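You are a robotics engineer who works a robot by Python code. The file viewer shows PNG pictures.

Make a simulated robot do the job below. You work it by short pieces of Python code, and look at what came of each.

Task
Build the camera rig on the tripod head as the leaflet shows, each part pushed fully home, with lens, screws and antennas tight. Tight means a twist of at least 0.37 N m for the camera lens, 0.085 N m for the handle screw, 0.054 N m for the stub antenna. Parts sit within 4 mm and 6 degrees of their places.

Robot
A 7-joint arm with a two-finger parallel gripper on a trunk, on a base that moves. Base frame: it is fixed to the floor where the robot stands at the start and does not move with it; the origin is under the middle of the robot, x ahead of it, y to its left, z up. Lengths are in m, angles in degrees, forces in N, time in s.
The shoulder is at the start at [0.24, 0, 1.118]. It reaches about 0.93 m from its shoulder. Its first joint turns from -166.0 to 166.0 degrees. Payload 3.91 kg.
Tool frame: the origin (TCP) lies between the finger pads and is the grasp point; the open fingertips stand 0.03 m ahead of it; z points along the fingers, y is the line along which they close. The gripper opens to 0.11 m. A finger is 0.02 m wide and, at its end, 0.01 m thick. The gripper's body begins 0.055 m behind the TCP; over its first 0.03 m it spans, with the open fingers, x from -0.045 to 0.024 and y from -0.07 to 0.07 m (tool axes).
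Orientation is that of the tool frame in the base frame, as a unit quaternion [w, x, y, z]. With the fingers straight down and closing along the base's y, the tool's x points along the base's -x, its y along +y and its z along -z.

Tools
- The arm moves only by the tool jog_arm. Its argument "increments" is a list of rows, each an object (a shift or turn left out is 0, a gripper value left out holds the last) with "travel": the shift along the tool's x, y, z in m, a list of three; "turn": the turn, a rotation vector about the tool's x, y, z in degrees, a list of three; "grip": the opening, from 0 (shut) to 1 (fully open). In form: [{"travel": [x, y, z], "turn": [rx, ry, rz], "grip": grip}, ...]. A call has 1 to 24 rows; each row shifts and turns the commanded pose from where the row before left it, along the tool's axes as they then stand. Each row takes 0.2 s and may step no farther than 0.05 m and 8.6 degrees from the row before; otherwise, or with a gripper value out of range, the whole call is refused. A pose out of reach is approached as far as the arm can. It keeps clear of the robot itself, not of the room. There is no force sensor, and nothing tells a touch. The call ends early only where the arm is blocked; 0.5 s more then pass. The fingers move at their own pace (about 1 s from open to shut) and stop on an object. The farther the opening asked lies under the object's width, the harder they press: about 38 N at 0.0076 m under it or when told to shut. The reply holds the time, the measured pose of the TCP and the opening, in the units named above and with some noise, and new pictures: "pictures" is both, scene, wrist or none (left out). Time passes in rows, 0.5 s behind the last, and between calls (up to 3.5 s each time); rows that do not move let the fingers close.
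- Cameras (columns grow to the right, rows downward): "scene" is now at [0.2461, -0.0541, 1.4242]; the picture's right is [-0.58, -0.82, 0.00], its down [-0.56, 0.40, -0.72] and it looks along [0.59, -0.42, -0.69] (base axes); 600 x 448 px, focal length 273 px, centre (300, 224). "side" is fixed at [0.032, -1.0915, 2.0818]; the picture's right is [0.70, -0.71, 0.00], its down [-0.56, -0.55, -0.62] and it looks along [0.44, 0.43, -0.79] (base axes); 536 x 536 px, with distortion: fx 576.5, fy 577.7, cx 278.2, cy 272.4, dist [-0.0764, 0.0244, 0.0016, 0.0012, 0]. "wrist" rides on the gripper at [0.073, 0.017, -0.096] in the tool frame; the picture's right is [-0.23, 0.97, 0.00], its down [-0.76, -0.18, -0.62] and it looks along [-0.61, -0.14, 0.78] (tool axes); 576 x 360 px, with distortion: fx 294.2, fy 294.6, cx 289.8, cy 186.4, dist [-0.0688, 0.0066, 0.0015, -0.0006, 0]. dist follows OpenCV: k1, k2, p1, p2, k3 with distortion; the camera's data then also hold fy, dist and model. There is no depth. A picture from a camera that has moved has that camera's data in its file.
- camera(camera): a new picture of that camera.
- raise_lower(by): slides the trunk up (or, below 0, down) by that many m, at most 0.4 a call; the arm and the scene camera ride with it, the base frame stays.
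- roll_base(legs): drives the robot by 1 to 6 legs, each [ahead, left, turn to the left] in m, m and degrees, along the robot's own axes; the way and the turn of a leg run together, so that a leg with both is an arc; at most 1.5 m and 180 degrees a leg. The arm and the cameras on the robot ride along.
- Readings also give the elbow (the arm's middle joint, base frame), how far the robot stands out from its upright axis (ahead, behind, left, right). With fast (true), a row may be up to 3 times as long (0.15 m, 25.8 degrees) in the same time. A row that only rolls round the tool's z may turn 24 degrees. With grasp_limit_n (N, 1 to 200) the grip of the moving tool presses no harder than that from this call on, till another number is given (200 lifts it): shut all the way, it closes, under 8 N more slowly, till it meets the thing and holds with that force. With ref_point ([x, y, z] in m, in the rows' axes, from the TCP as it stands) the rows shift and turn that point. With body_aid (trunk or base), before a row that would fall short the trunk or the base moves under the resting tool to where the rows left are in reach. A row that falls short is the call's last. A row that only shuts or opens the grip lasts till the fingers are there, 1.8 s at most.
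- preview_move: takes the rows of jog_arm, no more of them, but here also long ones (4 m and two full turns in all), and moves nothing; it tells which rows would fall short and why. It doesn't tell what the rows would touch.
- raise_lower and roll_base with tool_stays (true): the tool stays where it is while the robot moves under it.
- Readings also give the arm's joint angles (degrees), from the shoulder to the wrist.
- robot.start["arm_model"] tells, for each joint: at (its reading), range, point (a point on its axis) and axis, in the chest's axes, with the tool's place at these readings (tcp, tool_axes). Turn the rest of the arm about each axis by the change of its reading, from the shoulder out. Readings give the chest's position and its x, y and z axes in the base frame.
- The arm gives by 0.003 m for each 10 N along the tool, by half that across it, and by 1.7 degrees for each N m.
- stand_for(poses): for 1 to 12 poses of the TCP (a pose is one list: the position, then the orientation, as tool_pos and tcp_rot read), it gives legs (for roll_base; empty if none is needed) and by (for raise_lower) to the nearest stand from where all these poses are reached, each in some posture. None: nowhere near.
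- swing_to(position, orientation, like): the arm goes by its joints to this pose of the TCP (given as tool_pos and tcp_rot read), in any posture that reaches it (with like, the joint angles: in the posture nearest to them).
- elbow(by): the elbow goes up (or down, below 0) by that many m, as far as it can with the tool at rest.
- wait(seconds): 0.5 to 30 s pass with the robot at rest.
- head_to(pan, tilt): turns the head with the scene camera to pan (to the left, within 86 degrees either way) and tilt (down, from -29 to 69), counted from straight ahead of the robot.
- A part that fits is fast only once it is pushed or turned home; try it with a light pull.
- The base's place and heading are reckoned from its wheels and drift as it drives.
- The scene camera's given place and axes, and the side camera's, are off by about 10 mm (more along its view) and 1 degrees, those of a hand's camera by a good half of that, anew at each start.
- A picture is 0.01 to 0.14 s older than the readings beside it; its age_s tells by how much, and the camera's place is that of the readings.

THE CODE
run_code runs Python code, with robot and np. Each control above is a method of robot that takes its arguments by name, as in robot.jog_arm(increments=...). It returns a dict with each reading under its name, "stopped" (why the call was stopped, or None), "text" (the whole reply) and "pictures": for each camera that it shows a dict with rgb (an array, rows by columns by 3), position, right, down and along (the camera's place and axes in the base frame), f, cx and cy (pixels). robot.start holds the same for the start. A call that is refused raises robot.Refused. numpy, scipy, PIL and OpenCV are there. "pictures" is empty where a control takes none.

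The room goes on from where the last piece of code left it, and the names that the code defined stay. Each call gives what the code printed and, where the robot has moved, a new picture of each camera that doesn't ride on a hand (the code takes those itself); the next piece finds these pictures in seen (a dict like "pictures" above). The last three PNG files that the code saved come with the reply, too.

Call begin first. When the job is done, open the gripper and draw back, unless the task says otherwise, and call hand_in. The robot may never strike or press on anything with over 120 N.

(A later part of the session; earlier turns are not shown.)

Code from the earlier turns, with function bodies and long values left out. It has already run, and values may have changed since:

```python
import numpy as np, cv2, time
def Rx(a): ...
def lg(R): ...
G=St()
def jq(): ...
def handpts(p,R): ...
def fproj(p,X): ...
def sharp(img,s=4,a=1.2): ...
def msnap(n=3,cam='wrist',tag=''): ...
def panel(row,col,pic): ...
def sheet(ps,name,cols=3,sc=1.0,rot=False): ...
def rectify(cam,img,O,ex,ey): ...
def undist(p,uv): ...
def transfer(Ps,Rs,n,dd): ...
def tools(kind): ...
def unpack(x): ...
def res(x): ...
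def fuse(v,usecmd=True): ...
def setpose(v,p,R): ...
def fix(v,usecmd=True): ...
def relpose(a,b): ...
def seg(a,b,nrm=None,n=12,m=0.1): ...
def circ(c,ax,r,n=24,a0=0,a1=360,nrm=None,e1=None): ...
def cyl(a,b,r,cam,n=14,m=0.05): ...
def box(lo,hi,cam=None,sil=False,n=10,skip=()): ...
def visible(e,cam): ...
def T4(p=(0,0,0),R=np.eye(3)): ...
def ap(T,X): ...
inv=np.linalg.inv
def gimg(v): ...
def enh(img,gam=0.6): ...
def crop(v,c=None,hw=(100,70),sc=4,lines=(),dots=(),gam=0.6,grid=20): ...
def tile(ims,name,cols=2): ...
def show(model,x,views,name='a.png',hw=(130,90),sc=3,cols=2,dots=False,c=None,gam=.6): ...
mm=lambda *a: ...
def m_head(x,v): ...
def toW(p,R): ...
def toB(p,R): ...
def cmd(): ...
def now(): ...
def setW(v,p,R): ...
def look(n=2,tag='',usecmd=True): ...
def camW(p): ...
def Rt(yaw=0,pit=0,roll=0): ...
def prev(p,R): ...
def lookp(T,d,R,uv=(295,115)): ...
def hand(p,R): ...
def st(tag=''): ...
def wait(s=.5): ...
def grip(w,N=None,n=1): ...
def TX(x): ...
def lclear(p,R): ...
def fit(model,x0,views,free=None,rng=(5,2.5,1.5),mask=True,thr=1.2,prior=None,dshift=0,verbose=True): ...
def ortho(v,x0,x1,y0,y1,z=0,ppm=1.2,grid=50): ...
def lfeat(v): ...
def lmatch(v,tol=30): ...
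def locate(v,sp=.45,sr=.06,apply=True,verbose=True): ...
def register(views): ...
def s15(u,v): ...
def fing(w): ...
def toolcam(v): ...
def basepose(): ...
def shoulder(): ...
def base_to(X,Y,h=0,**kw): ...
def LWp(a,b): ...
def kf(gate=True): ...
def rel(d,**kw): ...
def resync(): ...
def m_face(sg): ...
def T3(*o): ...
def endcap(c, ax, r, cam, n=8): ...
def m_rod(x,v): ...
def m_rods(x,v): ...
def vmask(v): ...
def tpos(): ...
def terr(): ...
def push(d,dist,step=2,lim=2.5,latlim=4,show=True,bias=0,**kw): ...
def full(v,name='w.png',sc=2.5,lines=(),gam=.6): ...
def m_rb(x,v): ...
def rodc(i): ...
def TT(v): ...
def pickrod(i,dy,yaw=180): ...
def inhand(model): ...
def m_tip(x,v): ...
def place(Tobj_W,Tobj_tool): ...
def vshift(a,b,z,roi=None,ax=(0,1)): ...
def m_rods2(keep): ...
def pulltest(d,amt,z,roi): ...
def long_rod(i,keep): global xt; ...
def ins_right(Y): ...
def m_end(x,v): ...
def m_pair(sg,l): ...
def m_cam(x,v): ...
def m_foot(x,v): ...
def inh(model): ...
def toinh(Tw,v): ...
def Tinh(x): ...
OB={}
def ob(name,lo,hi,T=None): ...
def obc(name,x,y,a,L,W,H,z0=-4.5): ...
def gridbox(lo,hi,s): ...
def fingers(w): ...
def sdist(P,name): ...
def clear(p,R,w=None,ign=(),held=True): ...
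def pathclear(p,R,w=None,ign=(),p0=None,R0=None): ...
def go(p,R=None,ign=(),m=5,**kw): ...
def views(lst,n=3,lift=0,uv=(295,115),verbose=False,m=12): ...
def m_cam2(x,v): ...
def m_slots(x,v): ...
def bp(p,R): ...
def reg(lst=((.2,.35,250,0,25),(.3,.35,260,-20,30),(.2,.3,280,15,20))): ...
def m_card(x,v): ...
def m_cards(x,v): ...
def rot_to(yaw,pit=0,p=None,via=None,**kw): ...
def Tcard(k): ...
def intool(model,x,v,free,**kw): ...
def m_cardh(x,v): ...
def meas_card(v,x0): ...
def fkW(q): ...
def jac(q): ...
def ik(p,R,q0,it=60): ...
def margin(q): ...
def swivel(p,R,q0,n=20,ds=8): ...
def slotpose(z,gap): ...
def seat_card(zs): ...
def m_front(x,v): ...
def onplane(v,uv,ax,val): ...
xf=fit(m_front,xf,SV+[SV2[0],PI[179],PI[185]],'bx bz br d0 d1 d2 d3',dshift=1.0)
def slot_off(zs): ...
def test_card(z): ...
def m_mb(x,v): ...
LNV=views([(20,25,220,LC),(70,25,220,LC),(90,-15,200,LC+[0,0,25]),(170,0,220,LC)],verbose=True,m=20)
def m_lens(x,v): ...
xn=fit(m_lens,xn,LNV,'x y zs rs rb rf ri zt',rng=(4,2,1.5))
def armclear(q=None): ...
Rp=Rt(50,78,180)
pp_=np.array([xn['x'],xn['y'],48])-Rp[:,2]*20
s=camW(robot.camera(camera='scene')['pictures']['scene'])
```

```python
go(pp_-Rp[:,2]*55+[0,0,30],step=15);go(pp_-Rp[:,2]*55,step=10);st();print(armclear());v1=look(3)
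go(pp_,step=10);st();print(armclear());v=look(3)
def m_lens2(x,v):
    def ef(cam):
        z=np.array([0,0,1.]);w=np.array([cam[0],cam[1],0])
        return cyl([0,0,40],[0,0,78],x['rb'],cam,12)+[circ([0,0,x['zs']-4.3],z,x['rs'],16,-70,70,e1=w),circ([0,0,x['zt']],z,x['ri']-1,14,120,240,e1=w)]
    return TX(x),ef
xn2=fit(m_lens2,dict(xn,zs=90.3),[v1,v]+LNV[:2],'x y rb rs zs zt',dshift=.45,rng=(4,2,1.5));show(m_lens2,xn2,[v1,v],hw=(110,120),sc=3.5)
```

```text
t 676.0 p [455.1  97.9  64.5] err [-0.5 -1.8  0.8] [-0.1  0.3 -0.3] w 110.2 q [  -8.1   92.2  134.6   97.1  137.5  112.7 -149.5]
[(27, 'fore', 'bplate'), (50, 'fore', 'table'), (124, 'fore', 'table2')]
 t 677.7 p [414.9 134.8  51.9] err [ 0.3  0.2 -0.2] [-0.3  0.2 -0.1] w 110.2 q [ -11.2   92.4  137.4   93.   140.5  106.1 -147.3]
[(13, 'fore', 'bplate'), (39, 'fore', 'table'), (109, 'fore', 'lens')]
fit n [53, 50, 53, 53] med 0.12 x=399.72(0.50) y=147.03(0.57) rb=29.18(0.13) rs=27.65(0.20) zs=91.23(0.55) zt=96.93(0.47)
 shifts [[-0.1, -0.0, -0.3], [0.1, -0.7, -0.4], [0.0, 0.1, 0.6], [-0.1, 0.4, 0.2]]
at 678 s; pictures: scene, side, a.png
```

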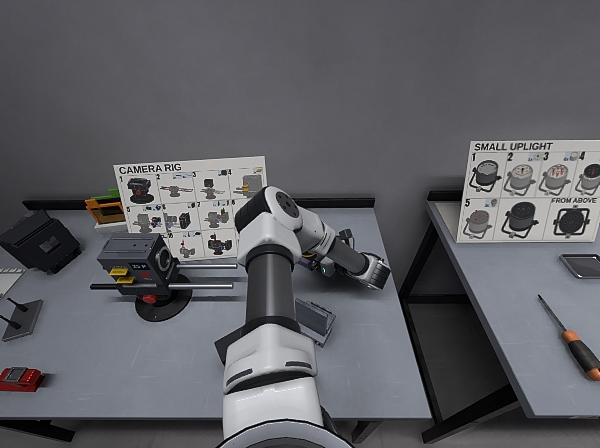

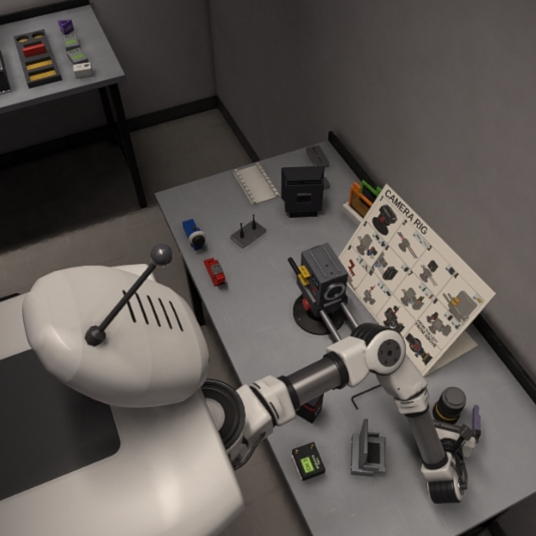

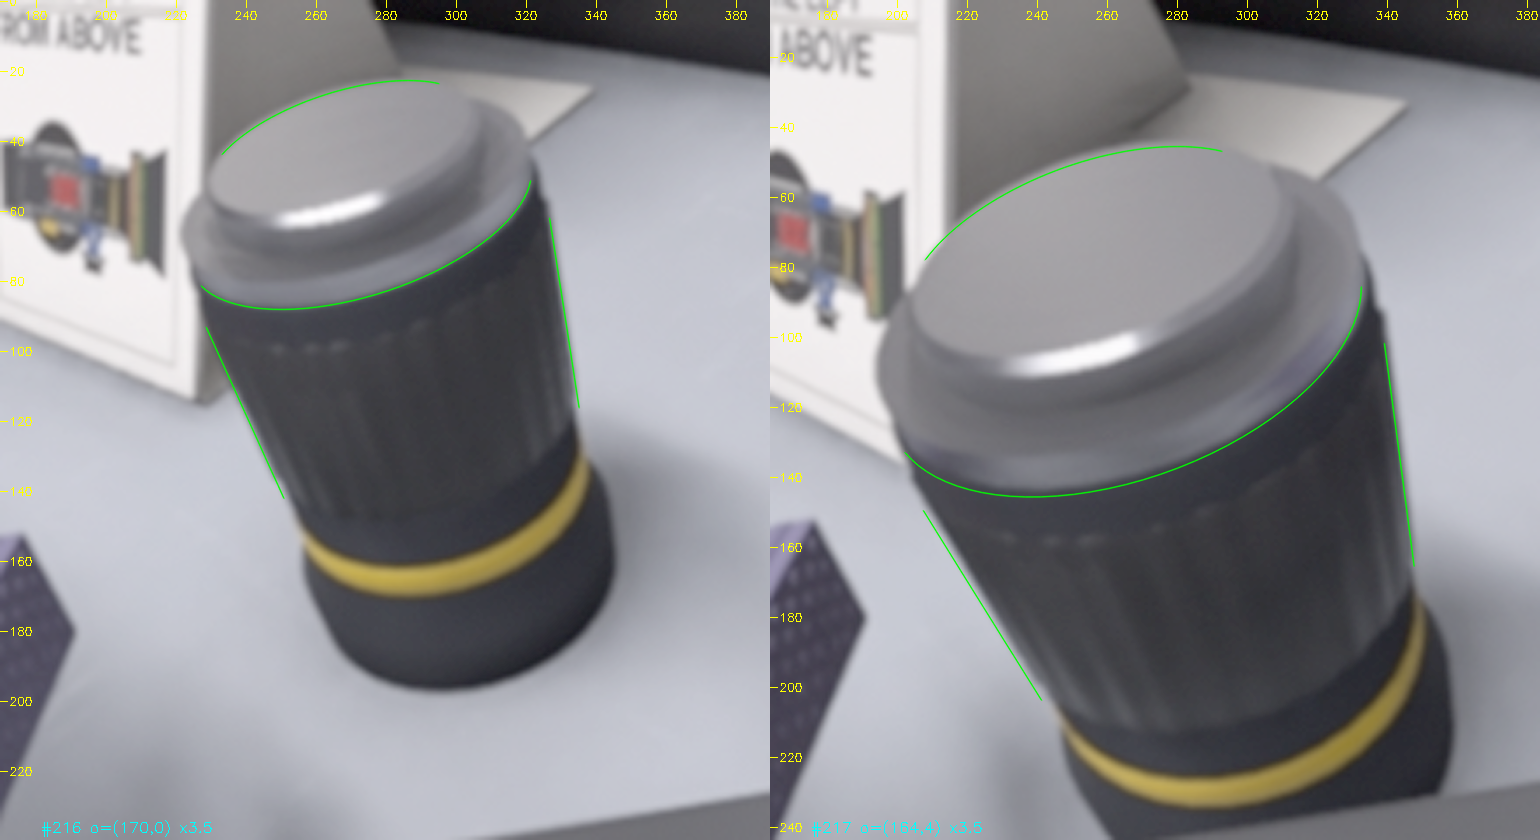

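```python
xa=fit(m_lens2,xn2,[v],'x y',rng=(2,1.5));Ta=inv(TT(v))@TX(xa);print(ap(Ta,[0,0,91]),Ta[:3,2])
grip(0,N=200,n=2);st();vb=look(3,usecmd=False);xb=fit(m_lens2,xa,[vb],'x y',rng=(3,1.5));Tb=inv(TT(vb))@TX(xb);print(ap(Tb,[0,0,91]),Tb[:3,2])
del OB['lens']
rel([0,0,10],step=5,free=False);rel([0,0,60],step=15);st();vc=look(3)
def m_lensh(x,v):
    T,ef=m_lens2(dict(xb,x=0,y=0,z=0,a=0),v);return TT(v)@Tb@T4([0,0,60])@TX(x)@T4([0,0,-60]),ef
xd=fit(m_lensh,dict(x=0,y=0,z=0,a=0,b=0,c=0),[vc],'x y',rng=(3,1.5));xd2=fit(m_lensh,xd,[vc],'x y z b c',rng=(2,1.5));show(m_lensh,xd,[vb,vc],hw=(110,120),sc=3)
```

```text
fit n [52] med 0.33 x=399.21(0.07) y=147.99(0.07)
[38.2     0.6514 13.0063] [ 0.9781 -0.007  -0.2078]
 t 679.2 p [414.7 134.8  52.2] err [0.1 0.2 0.1] [-0.2  0.3  0. ] w 58.3 q [ -11.2   92.3  137.2   92.9  140.3  106.2 -147.3]
fit n [31] med 0.17 x=399.18(0.08) y=147.25(0.10)
[37.9507  0.3872 13.0553] [ 0.9784 -0.0049 -0.2066]
 t 681.3 p [413.9 133.9 122.3] err [-0.6 -0.7  0.1] [ 0. -0. -0.] w 58.3 q [ -14.4  100.4  132.9  100.5  137.4  108.2 -144.6]
fit n [31] med 0.08 x=0.05(0.07) y=-0.01(0.10)
fit n [31] med 0.12 x=0.34(0.37) y=-0.03(0.23) z=0.15(0.19) b=-0.21(0.24) c=0.24(0.23)
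at 681 s; pictures: scene, side, a.png
```

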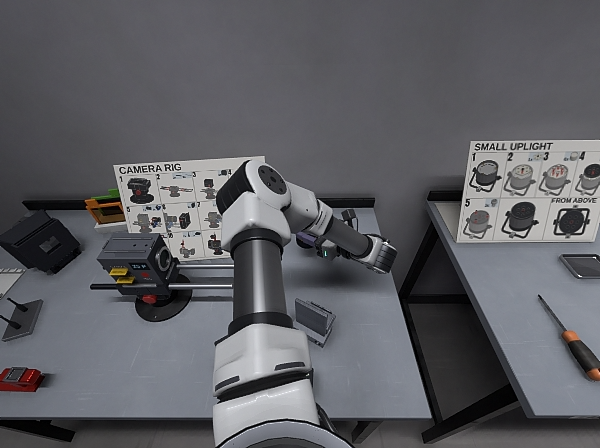

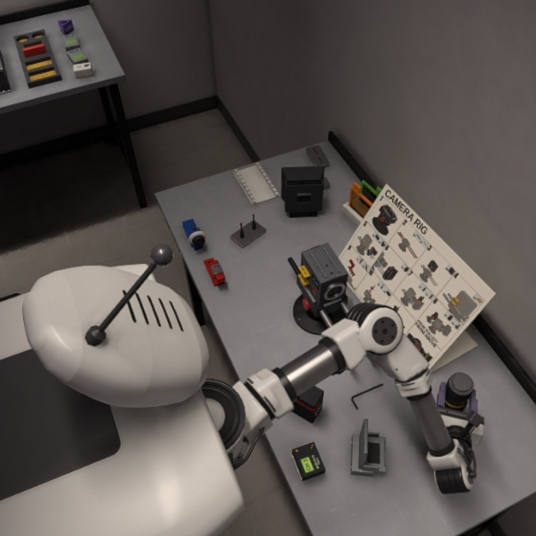

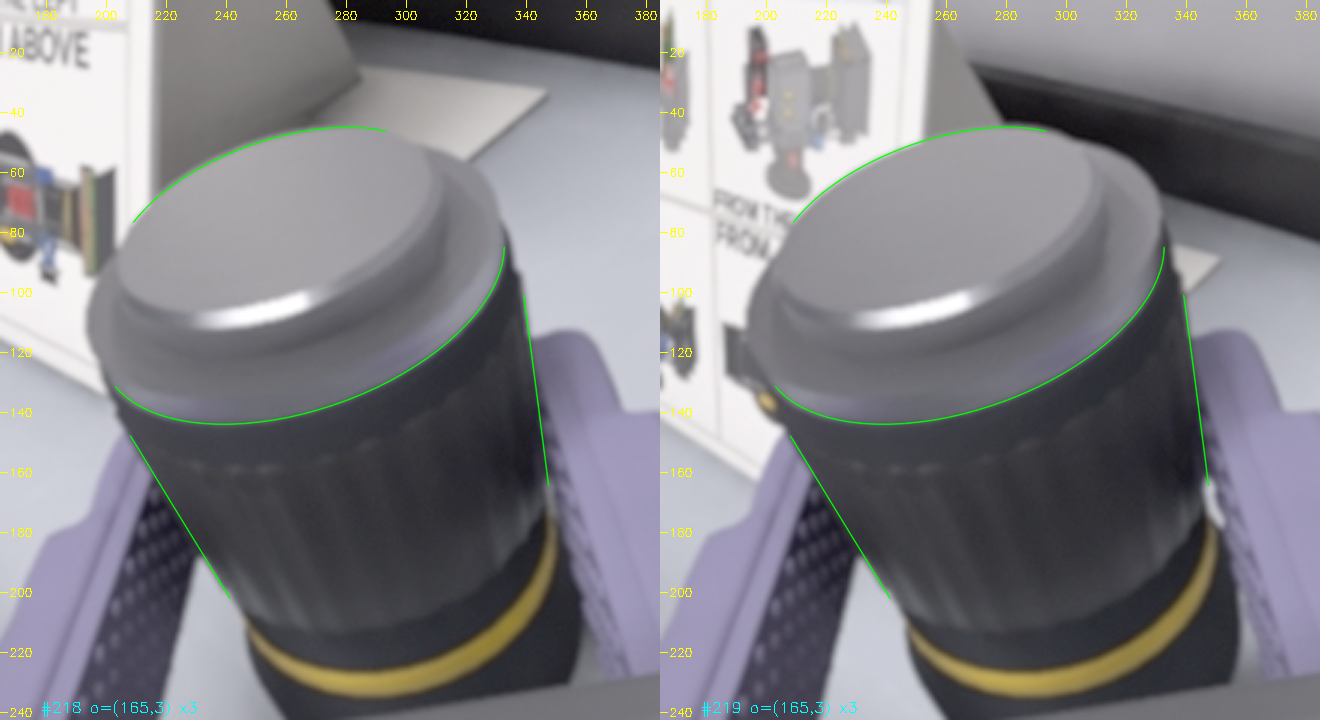

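```python
ls=ap(Tb,[0,0,91]);lx=Tb[:3,2]*[1,0,1];lx/=np.linalg.norm(lx);Tl=T4(ls,np.c_[lx,[0,1,0],np.cross(lx,[0,1,0])])
th=np.radians(np.arange(0,360,15))
G.held=ap(Tl,np.vstack([np.c_[np.full(24,x),r*np.cos(th),r*np.sin(th)] for x,r in[(7,21.5),(0,28),(-15,29.5),(-35,29.5),(-55,29.5),(-73,32.5),(-91,32.5)]]))
AXY,AXZ=-0.1,168.1
def lenspose(X,phi,Tl_=None):
    return place(T4([X,AXY,AXZ],Rx(-phi)@Rt(270)),Tl if Tl_ is None else Tl_)
rel([0,0,110]);st()
p,R=lenspose(200,-10);p=p+[60,0,90];print(prev(p,R));go(p,R);st()
p,R=lenspose(100,-10);go(p+[0,0,30],R);go(p,R);st()
for sgn in(-1,1):
    q=jq()
    for phi in np.arange(-10,sgn*101,sgn*15):
        p,R=lenspose(66,phi);q=ik(p,R,q)
        if q is None: print(phi,None);break
        print(phi,q.round(0),[(float(a),b,c) for a,b,c in clear(p,R,held=False)[:2]],armclear(q)[0])
```

```text
t 682.5 p [413.2 134.5 231.6] err [-1.3 -0.1 -0.5] [ 0.1 -0.1 -0.1] w 58.3 q [ -18.8  113.3  125.4  107.8  130.8  108.4 -138.3]
every row is in reach
 t 686.2 p [295.5  -4.3 278.7] err [ 0.9 -0.2  0.3] [-0.   0.2 -0.1] w 58.3 q [ -77.9   94.6   75.7  119.6   77.    84.8 -132.2]
 t 688.8 p [134.4  -4.4 187.8] err [-0.1 -0.3 -0.5] [ 0.1  0.2 -0.1] w 58.3 q [ -89.9   86.3   84.9  107.5   83.8   83.  -106.2]
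-10 [ -91.   86.   85.  103.   83.   84. -101.] [(17.5, 'palm', 'body'), (22.6, 'fing', 'ring')] (107, 'fore', 'body')
-25 [-99.  80.  84. 112.  90.  73. -98.] [(14.0, 'palm', 'body'), (17.2, 'wcam', 'body')] (101, 'fore', 'body')
-40 [-107.   72.   85.  118.   96.   62.  -93.] [(13.1, 'palm', 'body'), (14.4, 'wcam', 'body')] (99, 'fore', 'body')
-55 [-115.   63.   87.  122.  100.   51.  -84.] [(14.6, 'palm', 'body'), (17.4, 'wcam', 'body')] (103, 'fore', 'body')
-70 [-123.   53.   92.  122.   97.   41.  -68.] [(19.9, 'palm', 'body'), (22.9, 'wcam', 'cardA')] (112, 'fore', 'body')
-85 [-130.   42.   96.  119.   83.   35.  -42.] [(18.6, 'fing', 'rodRn'), (22.4, 'fing', 'ring')] (105, 'fore', 'battery')
-100 [-136.   27.   97.  114.   67.   40.  -14.] [(8.1, 'fing', 'rodRn'), (12.6, 'palm', 'head')] (54, 'fore', 'table')
-10 [ -91.   86.   85.  103.   83.   84. -101.] [(17.5, 'palm', 'body'), (22.6, 'fing', 'ring')] (107, 'fore', 'body')
5 [ -82.   90.   88.   92.   77.   95. -102.] [(19.6, 'palm', 'body'), (22.4, 'fing', 'ring')] (108, 'fore', 'body')
20 [ -73.   93.   92.   80.   72.  106. -101.] [(14.4, 'palm', 'body'), (17.2, 'wcam', 'body')] (99, 'fore', 'body')
35 [ -63.   93.   98.   67.   69.  118. -100.] [(12.9, 'palm', 'body'), (14.3, 'wcam', 'body')] (79, 'fore', 'body')
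50 [-53.  91. 104.  51.  68. 130. -96.] [(14.0, 'palm', 'body'), (17.4, 'wcam', 'body')] (54, 'fore', 'body')
65 [-42.  87. 111.  31.  72. 142. -86.] [(-5.9, 'palm', 'leaflet'), (17.6, 'palm', 'body')] (5, 'fore', 'leaflet')
80 None
at 689 s; pictures: scene, side
```

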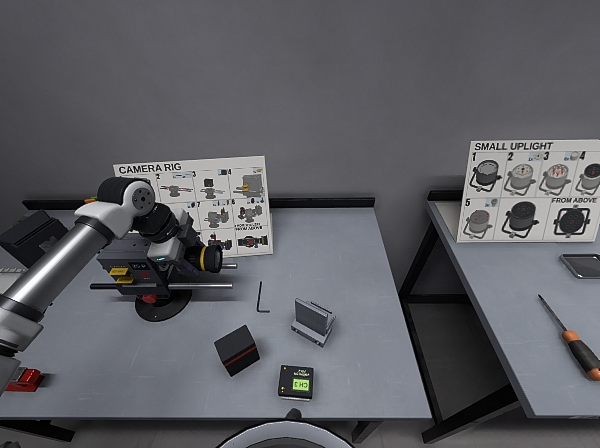

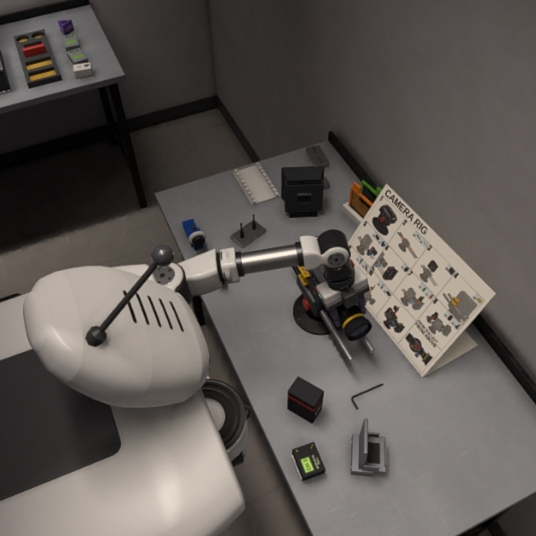

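```python
for phi in(-30,-50,-70): go(*lenspose(95,phi))
G.ign=('held:ring','held:body')
go(*lenspose(75,-70),step=5);st();v=look(3)
def m_frontr(x,v):
    T,ef=m_front(x,v)
    return T,lambda cam:ef(cam)+[circ([x['L']/2+x['t'],0,x['zl']],[1,0,0],x['ro'],12,-10,130)][:0]
xs=fit(m_frontr,xf,[v],'x y z',rng=(4,2,1.5));show(m_frontr,xs,[v],hw=(288,130),sc=3)
def lens_off(v,xs):
    Tr=TX(xs)@T4([54.5+7.8,0,-47.5]);Tlw=TT(v)@Tl
    return (Tlw[:3,3]-Tr[:3,3]).round(2),(Tlw[:3,0]+Tr[:3,0]).round(4)
print(lens_off(v,xs),lens_off(v,xf))
```

```text
t 695.0 p [109.  -17.8 175.5] err [-0.4  1.7  0.6] [-0.1  0.1  0.1] w 58.3 q [-117.8   27.1   74.1  123.5  108.8   66.2  -62.2]
fit n [35] med 0.32 x=1.41(0.06) y=0.69(0.09) z=215.98(0.07)
(array([11.01,  0.  , -0.24]), array([-0.    , -0.0047,  0.0003])) (array([11.84,  0.7 ,  0.08]), array([-0.    , -0.0047,  0.0003]))
at 695 s; pictures: scene, side, a.png
```

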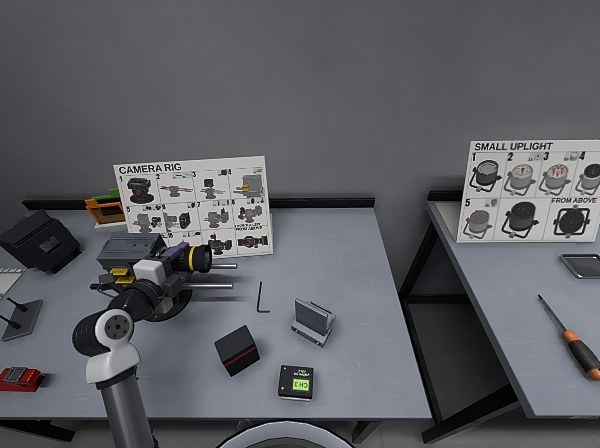

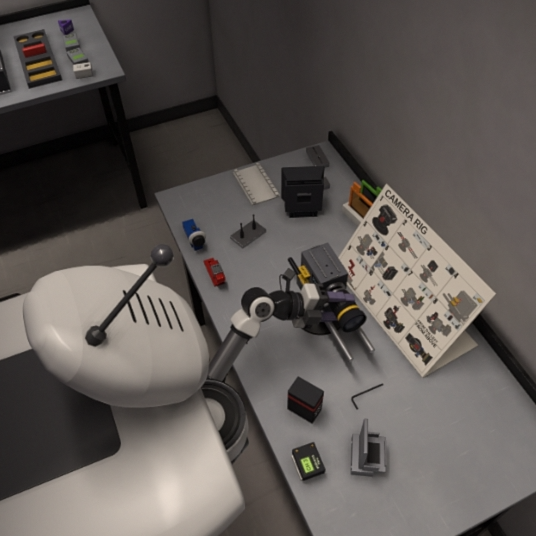

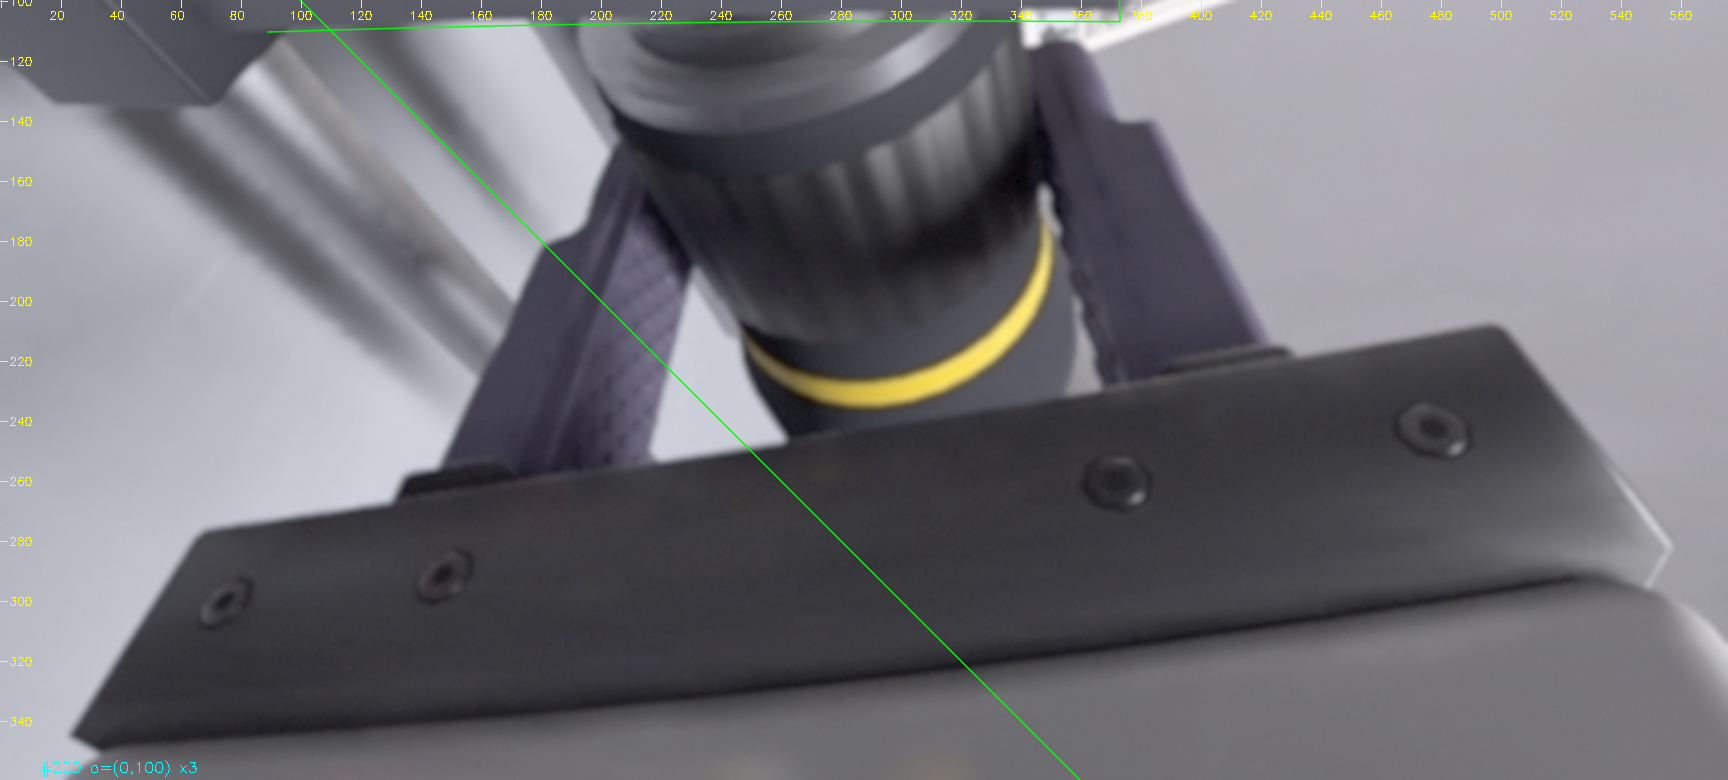

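```python
def st(tag=''):
    p,R=now();c,C=cmd();print(tag,'t',G.last['t'],'p',p.round(1),'err',(p-c).round(1),lg(R@C.T).round(1),'w %.1f'%(G.last['gripper_width']*1000),'q',jq().round(0),'elb',fkW(jq())[2][3].round(0),armclear()[0])
st()
ok=push([-1,0,0],16,step=2,lim=2.6)
v=look(3,usecmd=False);xs=fit(m_frontr,xs,[v],'x y z',rng=(4,2,1.5));print(lens_off(v,xs),lens_off(v,xf));full(v,sc=2.5)
```

```text
t 695.0 p [109.  -17.8 175.5] err [-0.4  1.7  0.6] [-0.1  0.1  0.1] w 58.3 q [-118.   27.   74.  124.  109.   66.  -62.] elb [ 212. -479.   55.] (103, 'fore', 'battery')
s 2.0 at [107.5 -19.5 173.6] lag 0.0 lat [ 0.   0.1 -1.1] rot [-0.2  0.2  0. ] w 58.3
s 4.0 at [105.7 -19.  173.9] lag 0.2 lat [ 0.   0.6 -0.9] rot [-0.2  0.1 -0.1] w 58.3
s 6.0 at [103.4 -18.7 173.2] lag 0.0 lat [ 0.   0.9 -1.6] rot [-0.2  0.2 -0. ] w 58.3
s 8.0 at [101.2 -19.2 175.3] lag -0.2 lat [0.  0.4 0.5] rot [-0.2  0.1 -0. ] w 58.3
s 10.0 at [ 99.2 -19.2 175.3] lag -0.2 lat [0.  0.4 0.6] rot [-0.1  0.2 -0.1] w 58.3
s 12.0 at [ 98.2 -19.1 175. ] lag 0.8 lat [0.  0.5 0.2] rot [-0.1  0.3 -0.1] w 58.3
s 14.0 at [ 98.1 -19.1 175. ] lag 2.7 lat [0.  0.5 0.2] rot [-0.1  0.3 -0.1] w 58.3
fit n [50] med 0.22 x=1.27(0.05) y=0.54(0.07) z=216.04(0.05)
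(array([0.27, 0.02, 0.13]), array([ 0.    , -0.0015,  0.002 ])) (array([0.96, 0.57, 0.52]), array([ 0.    , -0.0015,  0.002 ]))
at 698 s; pictures: scene, side, w.png
```

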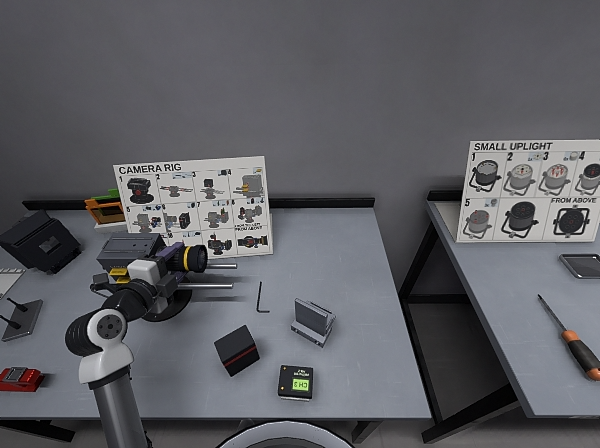

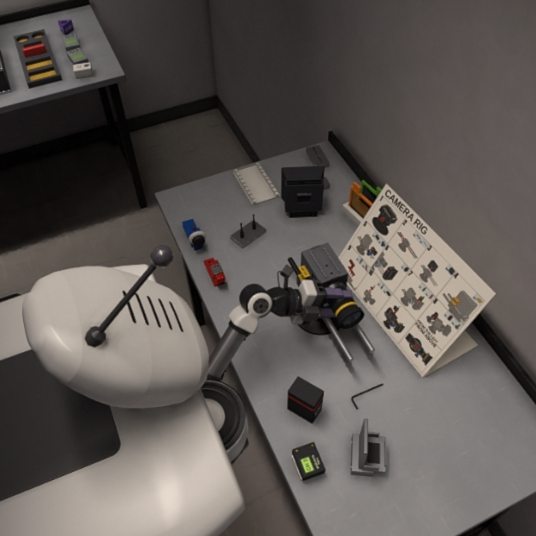

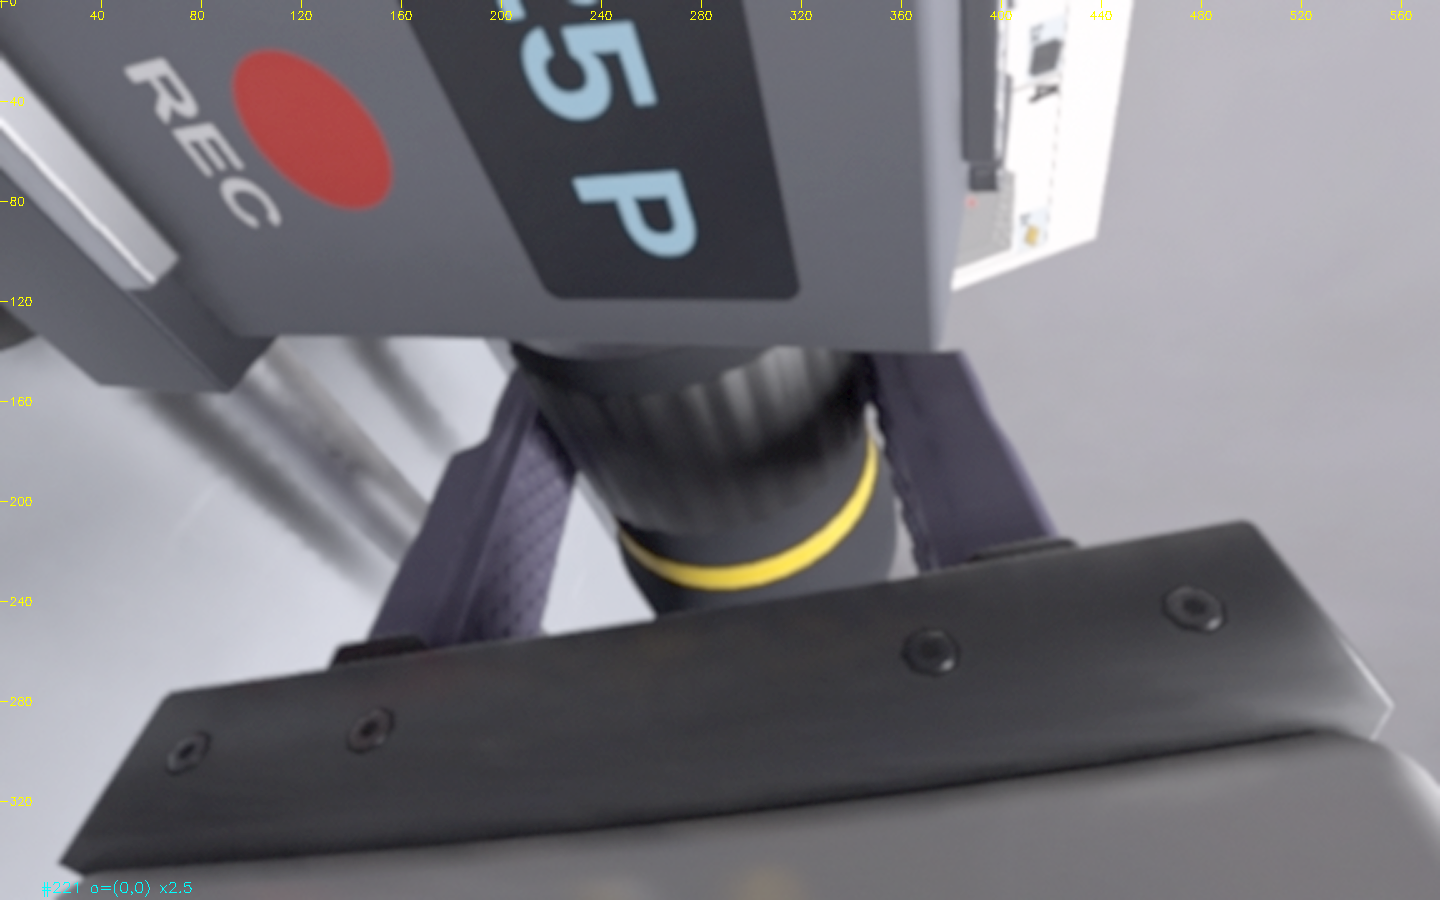

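```python
AXY,AXZ=0.2,168.5
def twist(phis,X,lim=1.3,Tl_=None):
    for phi in phis:
        go(*lenspose(X,phi,Tl_),free=False);e,r=terr();ac=armclear()[0]
        print('phi',phi,'e',e.round(1),'rot',r.round(2),'elb',fkW(jq())[2][3].round(0),ac[0],'w',G.last['gripper_width'])
        if r[0]>lim or ac[0]<30 or np.abs(e).max()>4: return False
    return True
twist(np.arange(-70,-39,3),62.2)
```

```text
phi -70 e [ 1.5  0.2 -0.2] rot [-0.1   0.29 -0.12] elb [ 205. -479.   58.] 105 w 0.0583
phi -67 e [ 1.3  0.1 -0.6] rot [ 0.21  0.27 -0.1 ] elb [ 192. -480.   65.] 109 w 0.0583
phi -64 e [ 2.1  0.  -0.1] rot [ 0.19  0.26 -0.1 ] elb [ 179. -480.   74.] 107 w 0.0583
phi -61 e [1.8 0.5 0.3] rot [ 0.1  0.3 -0.2] elb [ 166. -479.   83.] 105 w 0.0583
phi -58 e [ 0.9  0.5 -0.1] rot [ 0.06  0.27 -0.09] elb [ 153. -477.   93.] 103 w 0.0583
phi -55 e [1.3 0.4 0.1] rot [-0.23  0.24 -0.23] elb [ 140. -474.  103.] 101 w 0.0583
phi -52 e [1.9 0.3 0.4] rot [-0.02  0.32 -0.23] elb [ 129. -471.  113.] 101 w 0.0583
phi -49 e [ 2.1 -0.1  0.1] rot [-0.09  0.33 -0.24] elb [ 118. -467.  124.] 100 w 0.0583
phi -46 e [ 0.5  0.2 -1.9] rot [ 0.23  0.29 -0.31] elb [ 109. -463.  133.] 100 w 0.0583
phi -43 e [ 1.7 -0.9 -0.9] rot [-0.14  0.29 -0.27] elb [  99. -457.  144.] 99 w 0.0583
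phi -40 e [ 0.6  0.3 -0.4] rot [ 0.01  0.19 -0.29] elb [  91. -452.  154.] 98 w 0.0583
at 703 s; pictures: scene, side
```

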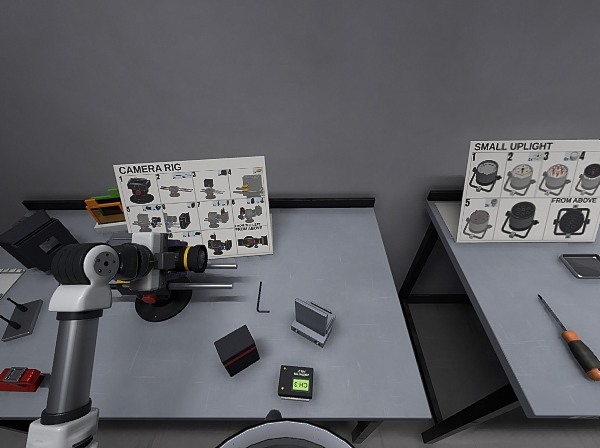

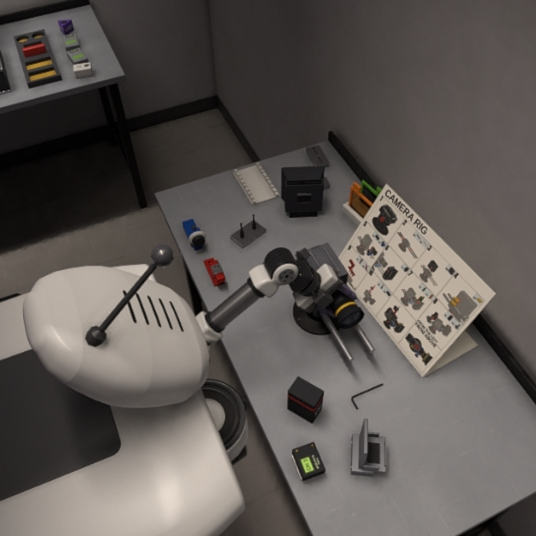

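```python
twist(np.arange(-37,27,3),62.2)
v=look(3,usecmd=False);tile([crop(v,(290,150),(150,110),3)],'a.png')
```

```text
phi -37 e [ 1.  -0.1 -0.3] rot [ 0.11  0.25 -0.27] elb [  83. -445.  164.] 98 w 0.0583
phi -34 e [ 1.3  0.2 -0.7] rot [-0.04  0.3  -0.32] elb [  76. -439.  175.] 99 w 0.0583
phi -31 e [ 0.2 -0.4 -0.6] rot [-0.04  0.26 -0.3 ] elb [  69. -431.  185.] 99 w 0.0583
phi -28 e [ 1.5 -0.6 -0.4] rot [ 0.3   0.22 -0.32] elb [  64. -424.  194.] 99 w 0.0583
phi -25 e [ 1.4  0.1 -0.7] rot [ 0.16  0.15 -0.37] elb [  59. -416.  204.] 99 w 0.0583
phi -22 e [ 0.8 -0.1  0.1] rot [ 0.2   0.16 -0.41] elb [  55. -408.  213.] 99 w 0.0583
phi -19 e [ 1.5 -0.2 -1.1] rot [ 0.14  0.14 -0.34] elb [  51. -399.  221.] 98 w 0.0583
phi -16 e [ 1.7  0.1 -0.8] rot [-0.01  0.14 -0.42] elb [  48. -390.  231.] 98 w 0.0583
phi -13 e [ 1.1  0.6 -0.2] rot [-0.33  0.1  -0.36] elb [  43. -382.  248.] 98 w 0.0583
phi -10 e [ 1.  -0.7 -1. ] rot [-0.03  0.14 -0.43] elb [  39. -377.  263.] 98 w 0.0583
phi -7 e [ 0.8  0.9 -0.7] rot [-0.2   0.13 -0.39] elb [  35. -369.  278.] 98 w 0.0583
phi -4 e [ 1.2 -0.1 -0.4] rot [ 0.06  0.17 -0.38] elb [  32. -363.  292.] 98 w 0.0583
phi -1 e [ 1.1 -1.  -1.1] rot [ 0.05  0.17 -0.41] elb [  32. -355.  307.] 99 w 0.0583
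phi 2 e [ 0.7 -0.3 -0.9] rot [ 0.18  0.08 -0.47] elb [  31. -346.  321.] 100 w 0.0583
phi 5 e [ 0.9 -0.4 -0.6] rot [ 0.25  0.15 -0.46] elb [  31. -339.  334.] 101 w 0.0583
phi 8 e [ 1.2 -0.3 -1. ] rot [ 0.26  0.05 -0.46] elb [  33. -328.  344.] 99 w 0.0583
phi 11 e [ 1.4 -0.7 -0.4] rot [ 0.35 -0.07 -0.4 ] elb [  35. -319.  355.] 101 w 0.0583
phi 14 e [ 0.2 -0.6 -1. ] rot [ 0.41  0.05 -0.47] elb [  38. -308.  364.] 100 w 0.0583
phi 17 e [ 0.9 -0.3 -0.9] rot [ 0.38 -0.06 -0.35] elb [  42. -299.  372.] 99 w 0.0583
phi 20 e [ 1.3 -0.1 -0.4] rot [ 0.32 -0.12 -0.3 ] elb [  46. -288.  378.] 98 w 0.0583
phi 23 e [ 1.3 -0.5  0.1] rot [ 1.36 -0.41 -0.19] elb [  49. -282.  387.] 98 w 0.0583
at 715 s; pictures: scene, side, a.png
```

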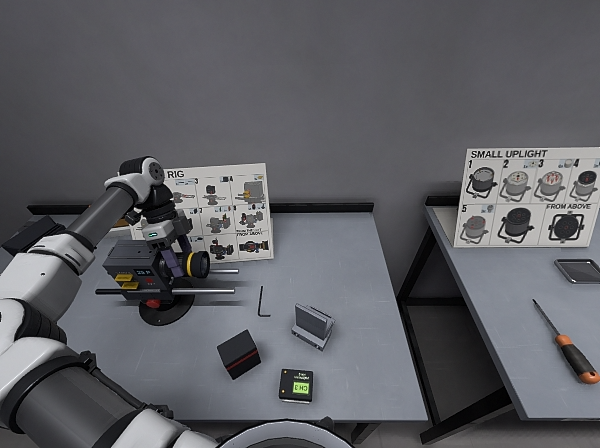

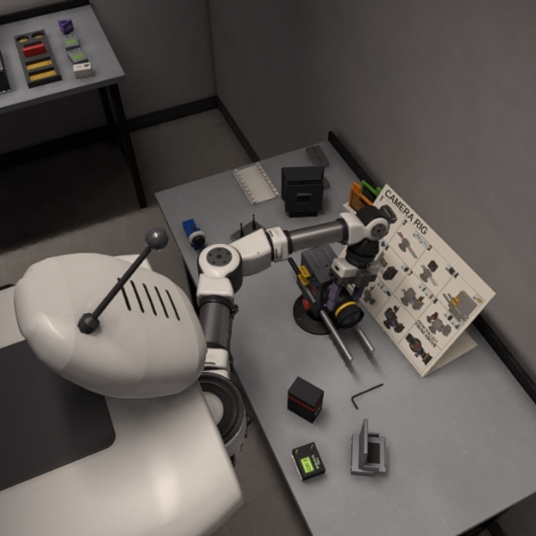

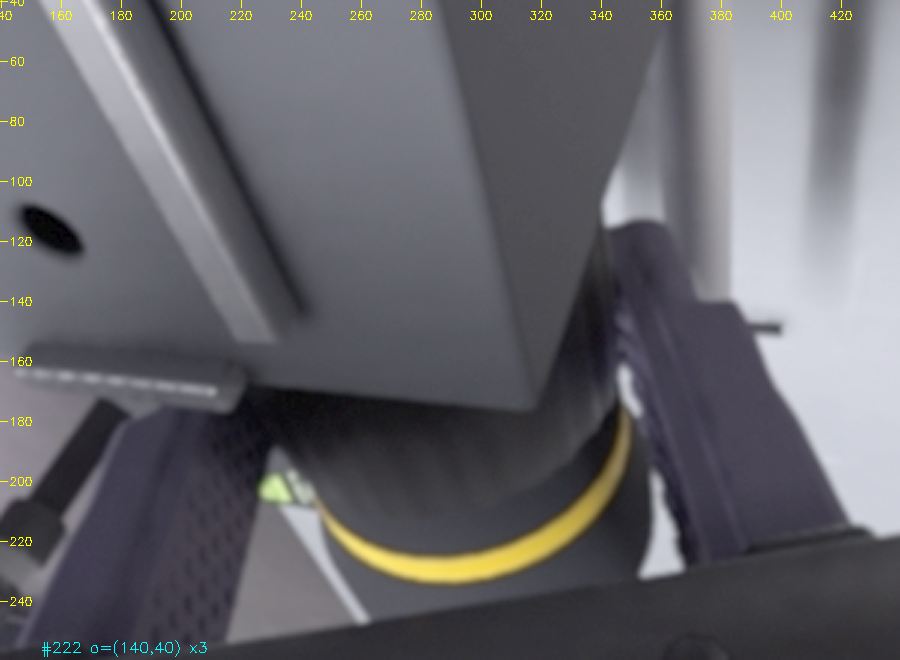

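```python
st();print(shoulder())
go(*lenspose(63.4,21.8),free=False);grip(72,n=2);G.held=None;st()
for phi in(12,2,-8,-18,-28): go(*lenspose(63.4,phi));
st();v0=look(3);grip(0,N=200,n=2);st();print(terr())
twist([-27,-26,-25.3,-24.6,-24],63.0,lim=1.9)
v=look(3,usecmd=False);tile([crop(a,(290,170),(110,80),4) for a in(v0,v)],'a.png')
```

```text
t 714.5 p [ 98.    8.3 187.2] err [ 1.4  0.4 -0.4] [ 1.4 -0.3 -0.2] w 58.3 q [ -72.   89.   92.   78.   75.  108. -100.] elb [  49. -282.  387.] (98, 'fore', 'body')
[ 378.9448 -429.5558  393.8076]
 t 715.9 p [ 98.7   8.4 190.5] err [0.8 0.9 2.7] [-0.1  0.  -0.2] w 72.2 q [ -71.   89.   92.   78.   75.  108. -101.] elb [  50. -279.  387.] (98, 'fore', 'body')
 t 719.7 p [ 97.3  -9.3 185.6] err [-0.5  0.5 -0.8] [-0.2  0.   0. ] w 72.2 q [-101.   82.   88.  112.   90.   66.  -96.] elb [  23. -462.  337.] (98, 'fore', 'body')
 t 721.1 p [ 97.2  -8.9 185.6] err [-0.6  0.9 -0.8] [-0.1 -0.  -0.1] w 58.2 q [-101.   82.   88.  112.   90.   65.  -96.] elb [  23. -462.  336.] (97, 'fore', 'body')
(array([-1.4707,  0.3203, -1.0815]), array([-0.0387, -0.055 ,  0.0678]))
phi -27 e [-1.   0.  -1.2] rot [ 0.9  -0.06  0.1 ] elb [  23. -462.  337.] 98 w 0.0582
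phi -26 e [-1.1 -0.2 -1.4] rot [ 1.8  -0.02  0.1 ] elb [  23. -461.  337.] 98 w 0.0582
phi -25.3 e [-0.8 -0.3 -1.1] rot [2.03 0.03 0.04] elb [  23. -460.  339.] 98 w 0.0582
at 722 s; pictures: scene, side, a.png
```

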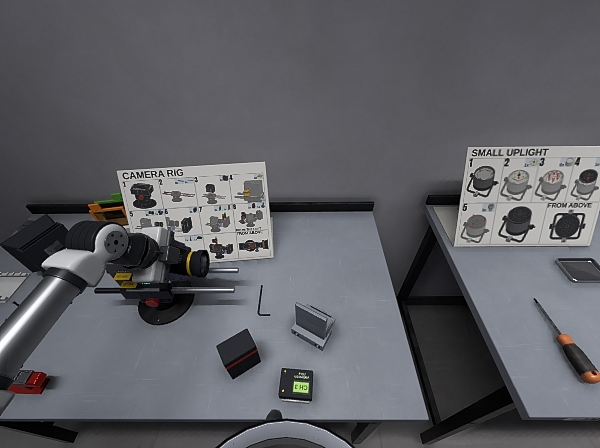

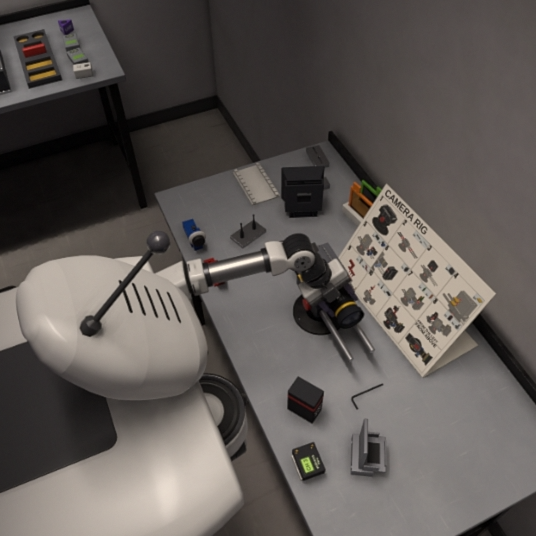

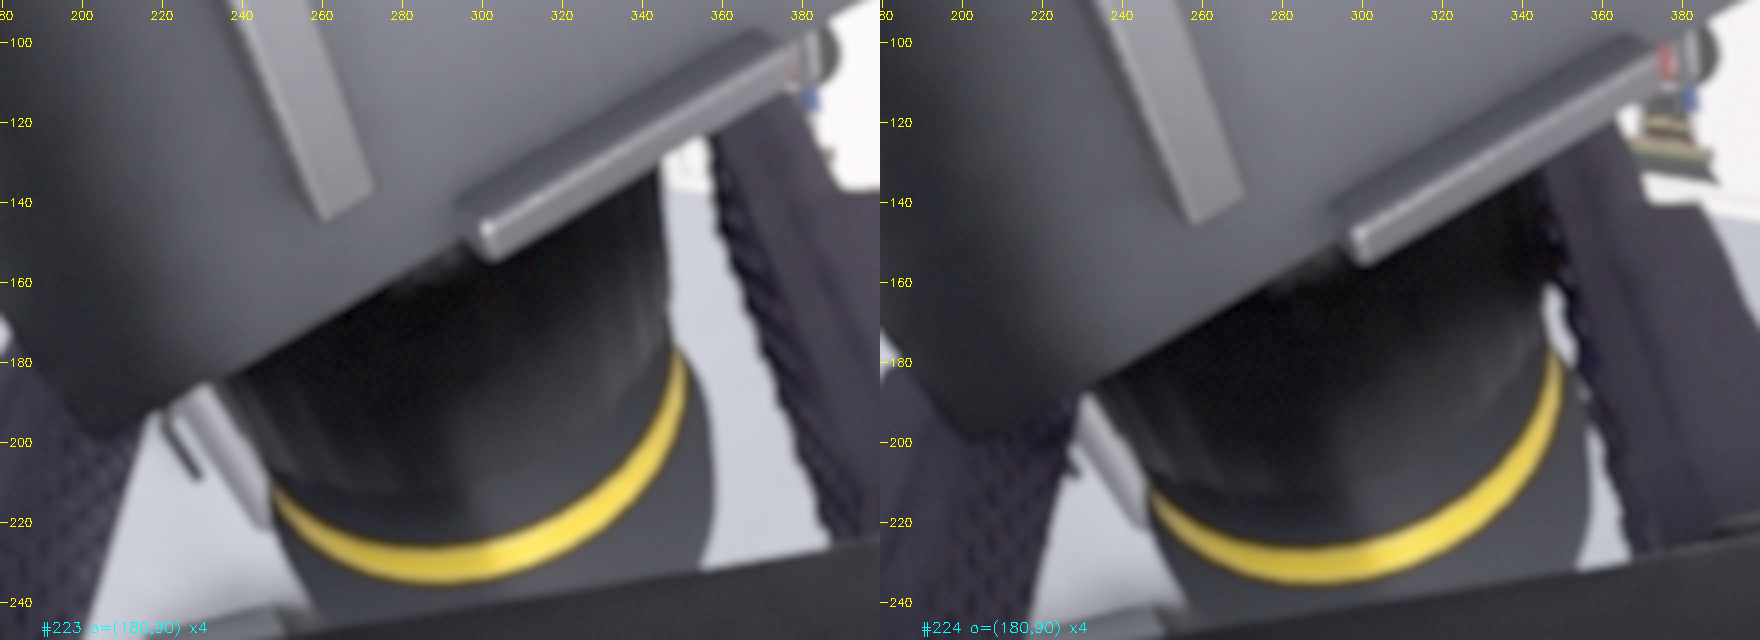

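```python
go(*lenspose(63.0,-26.8),free=False);print(terr());va=look(usecmd=False)
go(*lenspose(64.2,-26.8),free=False);print(terr());vb=look(usecmd=False);print(vshift(va,vb,216,(0,58,-38,38)))
go(*lenspose(62.5,-26.8),free=False);grip(80,n=2);G.ign=()
ob('lens',[63,-30,138],[135,30,198]);ob('lensf',[135,-32.5,135.5],[154,32.5,200.5])
go(G.p-G.R[:,2]*70,step=15);go([120,-60,300],Rt(200,0),grip=1);go([230,-110,260],Rt(100,0));st()
BC=np.array([240,-160,70.]);PC=np.array([408,-75,60.]);XC=np.array([375,-213,25.])
v=views([(20,20,230,[100,0,168])],m=20)[0];full(v,sc=2)
```

```text
(array([-0.7401,  0.1897, -0.838 ]), array([0.5491, 0.0564, 0.0261]))
(array([-1.8869,  0.1568, -0.8245]), array([0.5261, 0.1387, 0.0656]))
[0.03 0.03]
Traceback (most recent call last):
  File "code92", line 6, in <module>
    go(G.p-G.R[:,2]*70,step=15);go([120,-60,300],Rt(200,0),grip=1);go([230,-110,260],Rt(100,0));st()
    ~~^^^^^^^^^^^^^^^^^^^^^^^^^
  File "code51", line 54, in go
    if c[0]<m: raise Stop('too near %s going to %s'%(c,p.round(1)))
               ^^^^^^^^^^^^^^^^^^^^^^^^^^^^^^^^^^^^^^^^^^^^^^^^^^^^
Stop: too near (np.float64(-0.2), 'fing', 'lens', 0.33) going to [ 82.5 -40.3 247.9]
at 724 s; pictures: scene, side
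```

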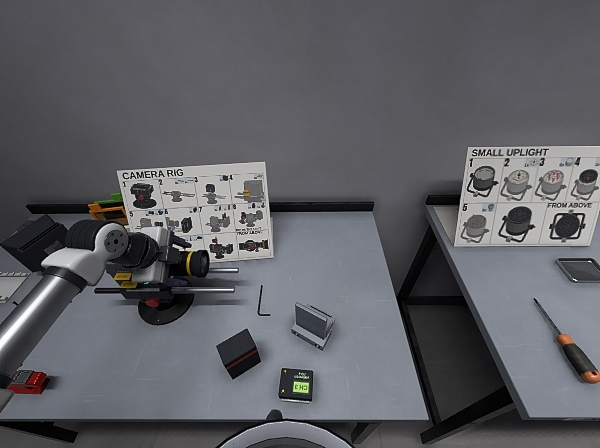

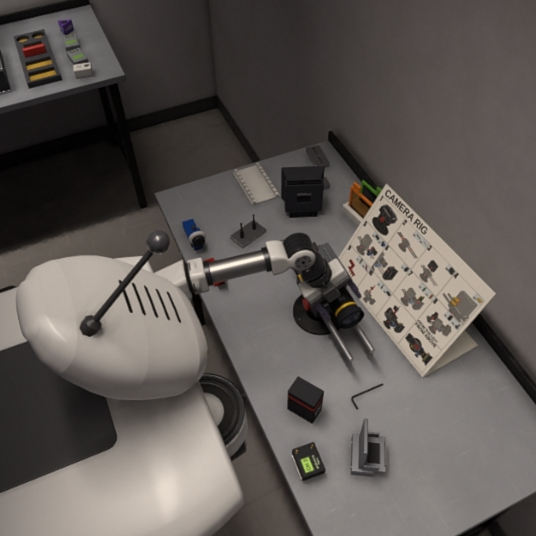

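```python
go(G.p-G.R[:,2]*70,step=15,ign='fing:lens fing:lensf');go([120,-60,310],Rt(200,0),grip=1);go([200,-70,300],Rt(100,0));st()
v=views([(15,20,230,[90,0,168])],m=20)[0];tile([crop(v,(290,115),(150,100),4)],'a.png')
go([300,-60,340],Rt(90,0))
base_to(-100,-665,0);st()
```

```text
t 732.8 p [199.9 -68.7 299.7] err [-0.1  1.2 -0.3] [ 0.   0.2 -0.2] w 109.7 q [-88.  98.  74. 120.  75.  99.  46.] elb [  26. -379.  439.] (245, 'fore', 'lensf')
base [-106.4 -660.9   -0.9] shoulder [-101. -424.  367.]
 t 744.8 p [-178.1  -54.2  341.5] err [0.4 0.4 0.4] [-0.1  0.1 -0. ] w 109.7 q [-78. 110.  71. 121.  64.  95.  43.] elb [-421. -319.  500.] (290, 'fore', 'body')
at 745 s; pictures: scene, side, a.png
```

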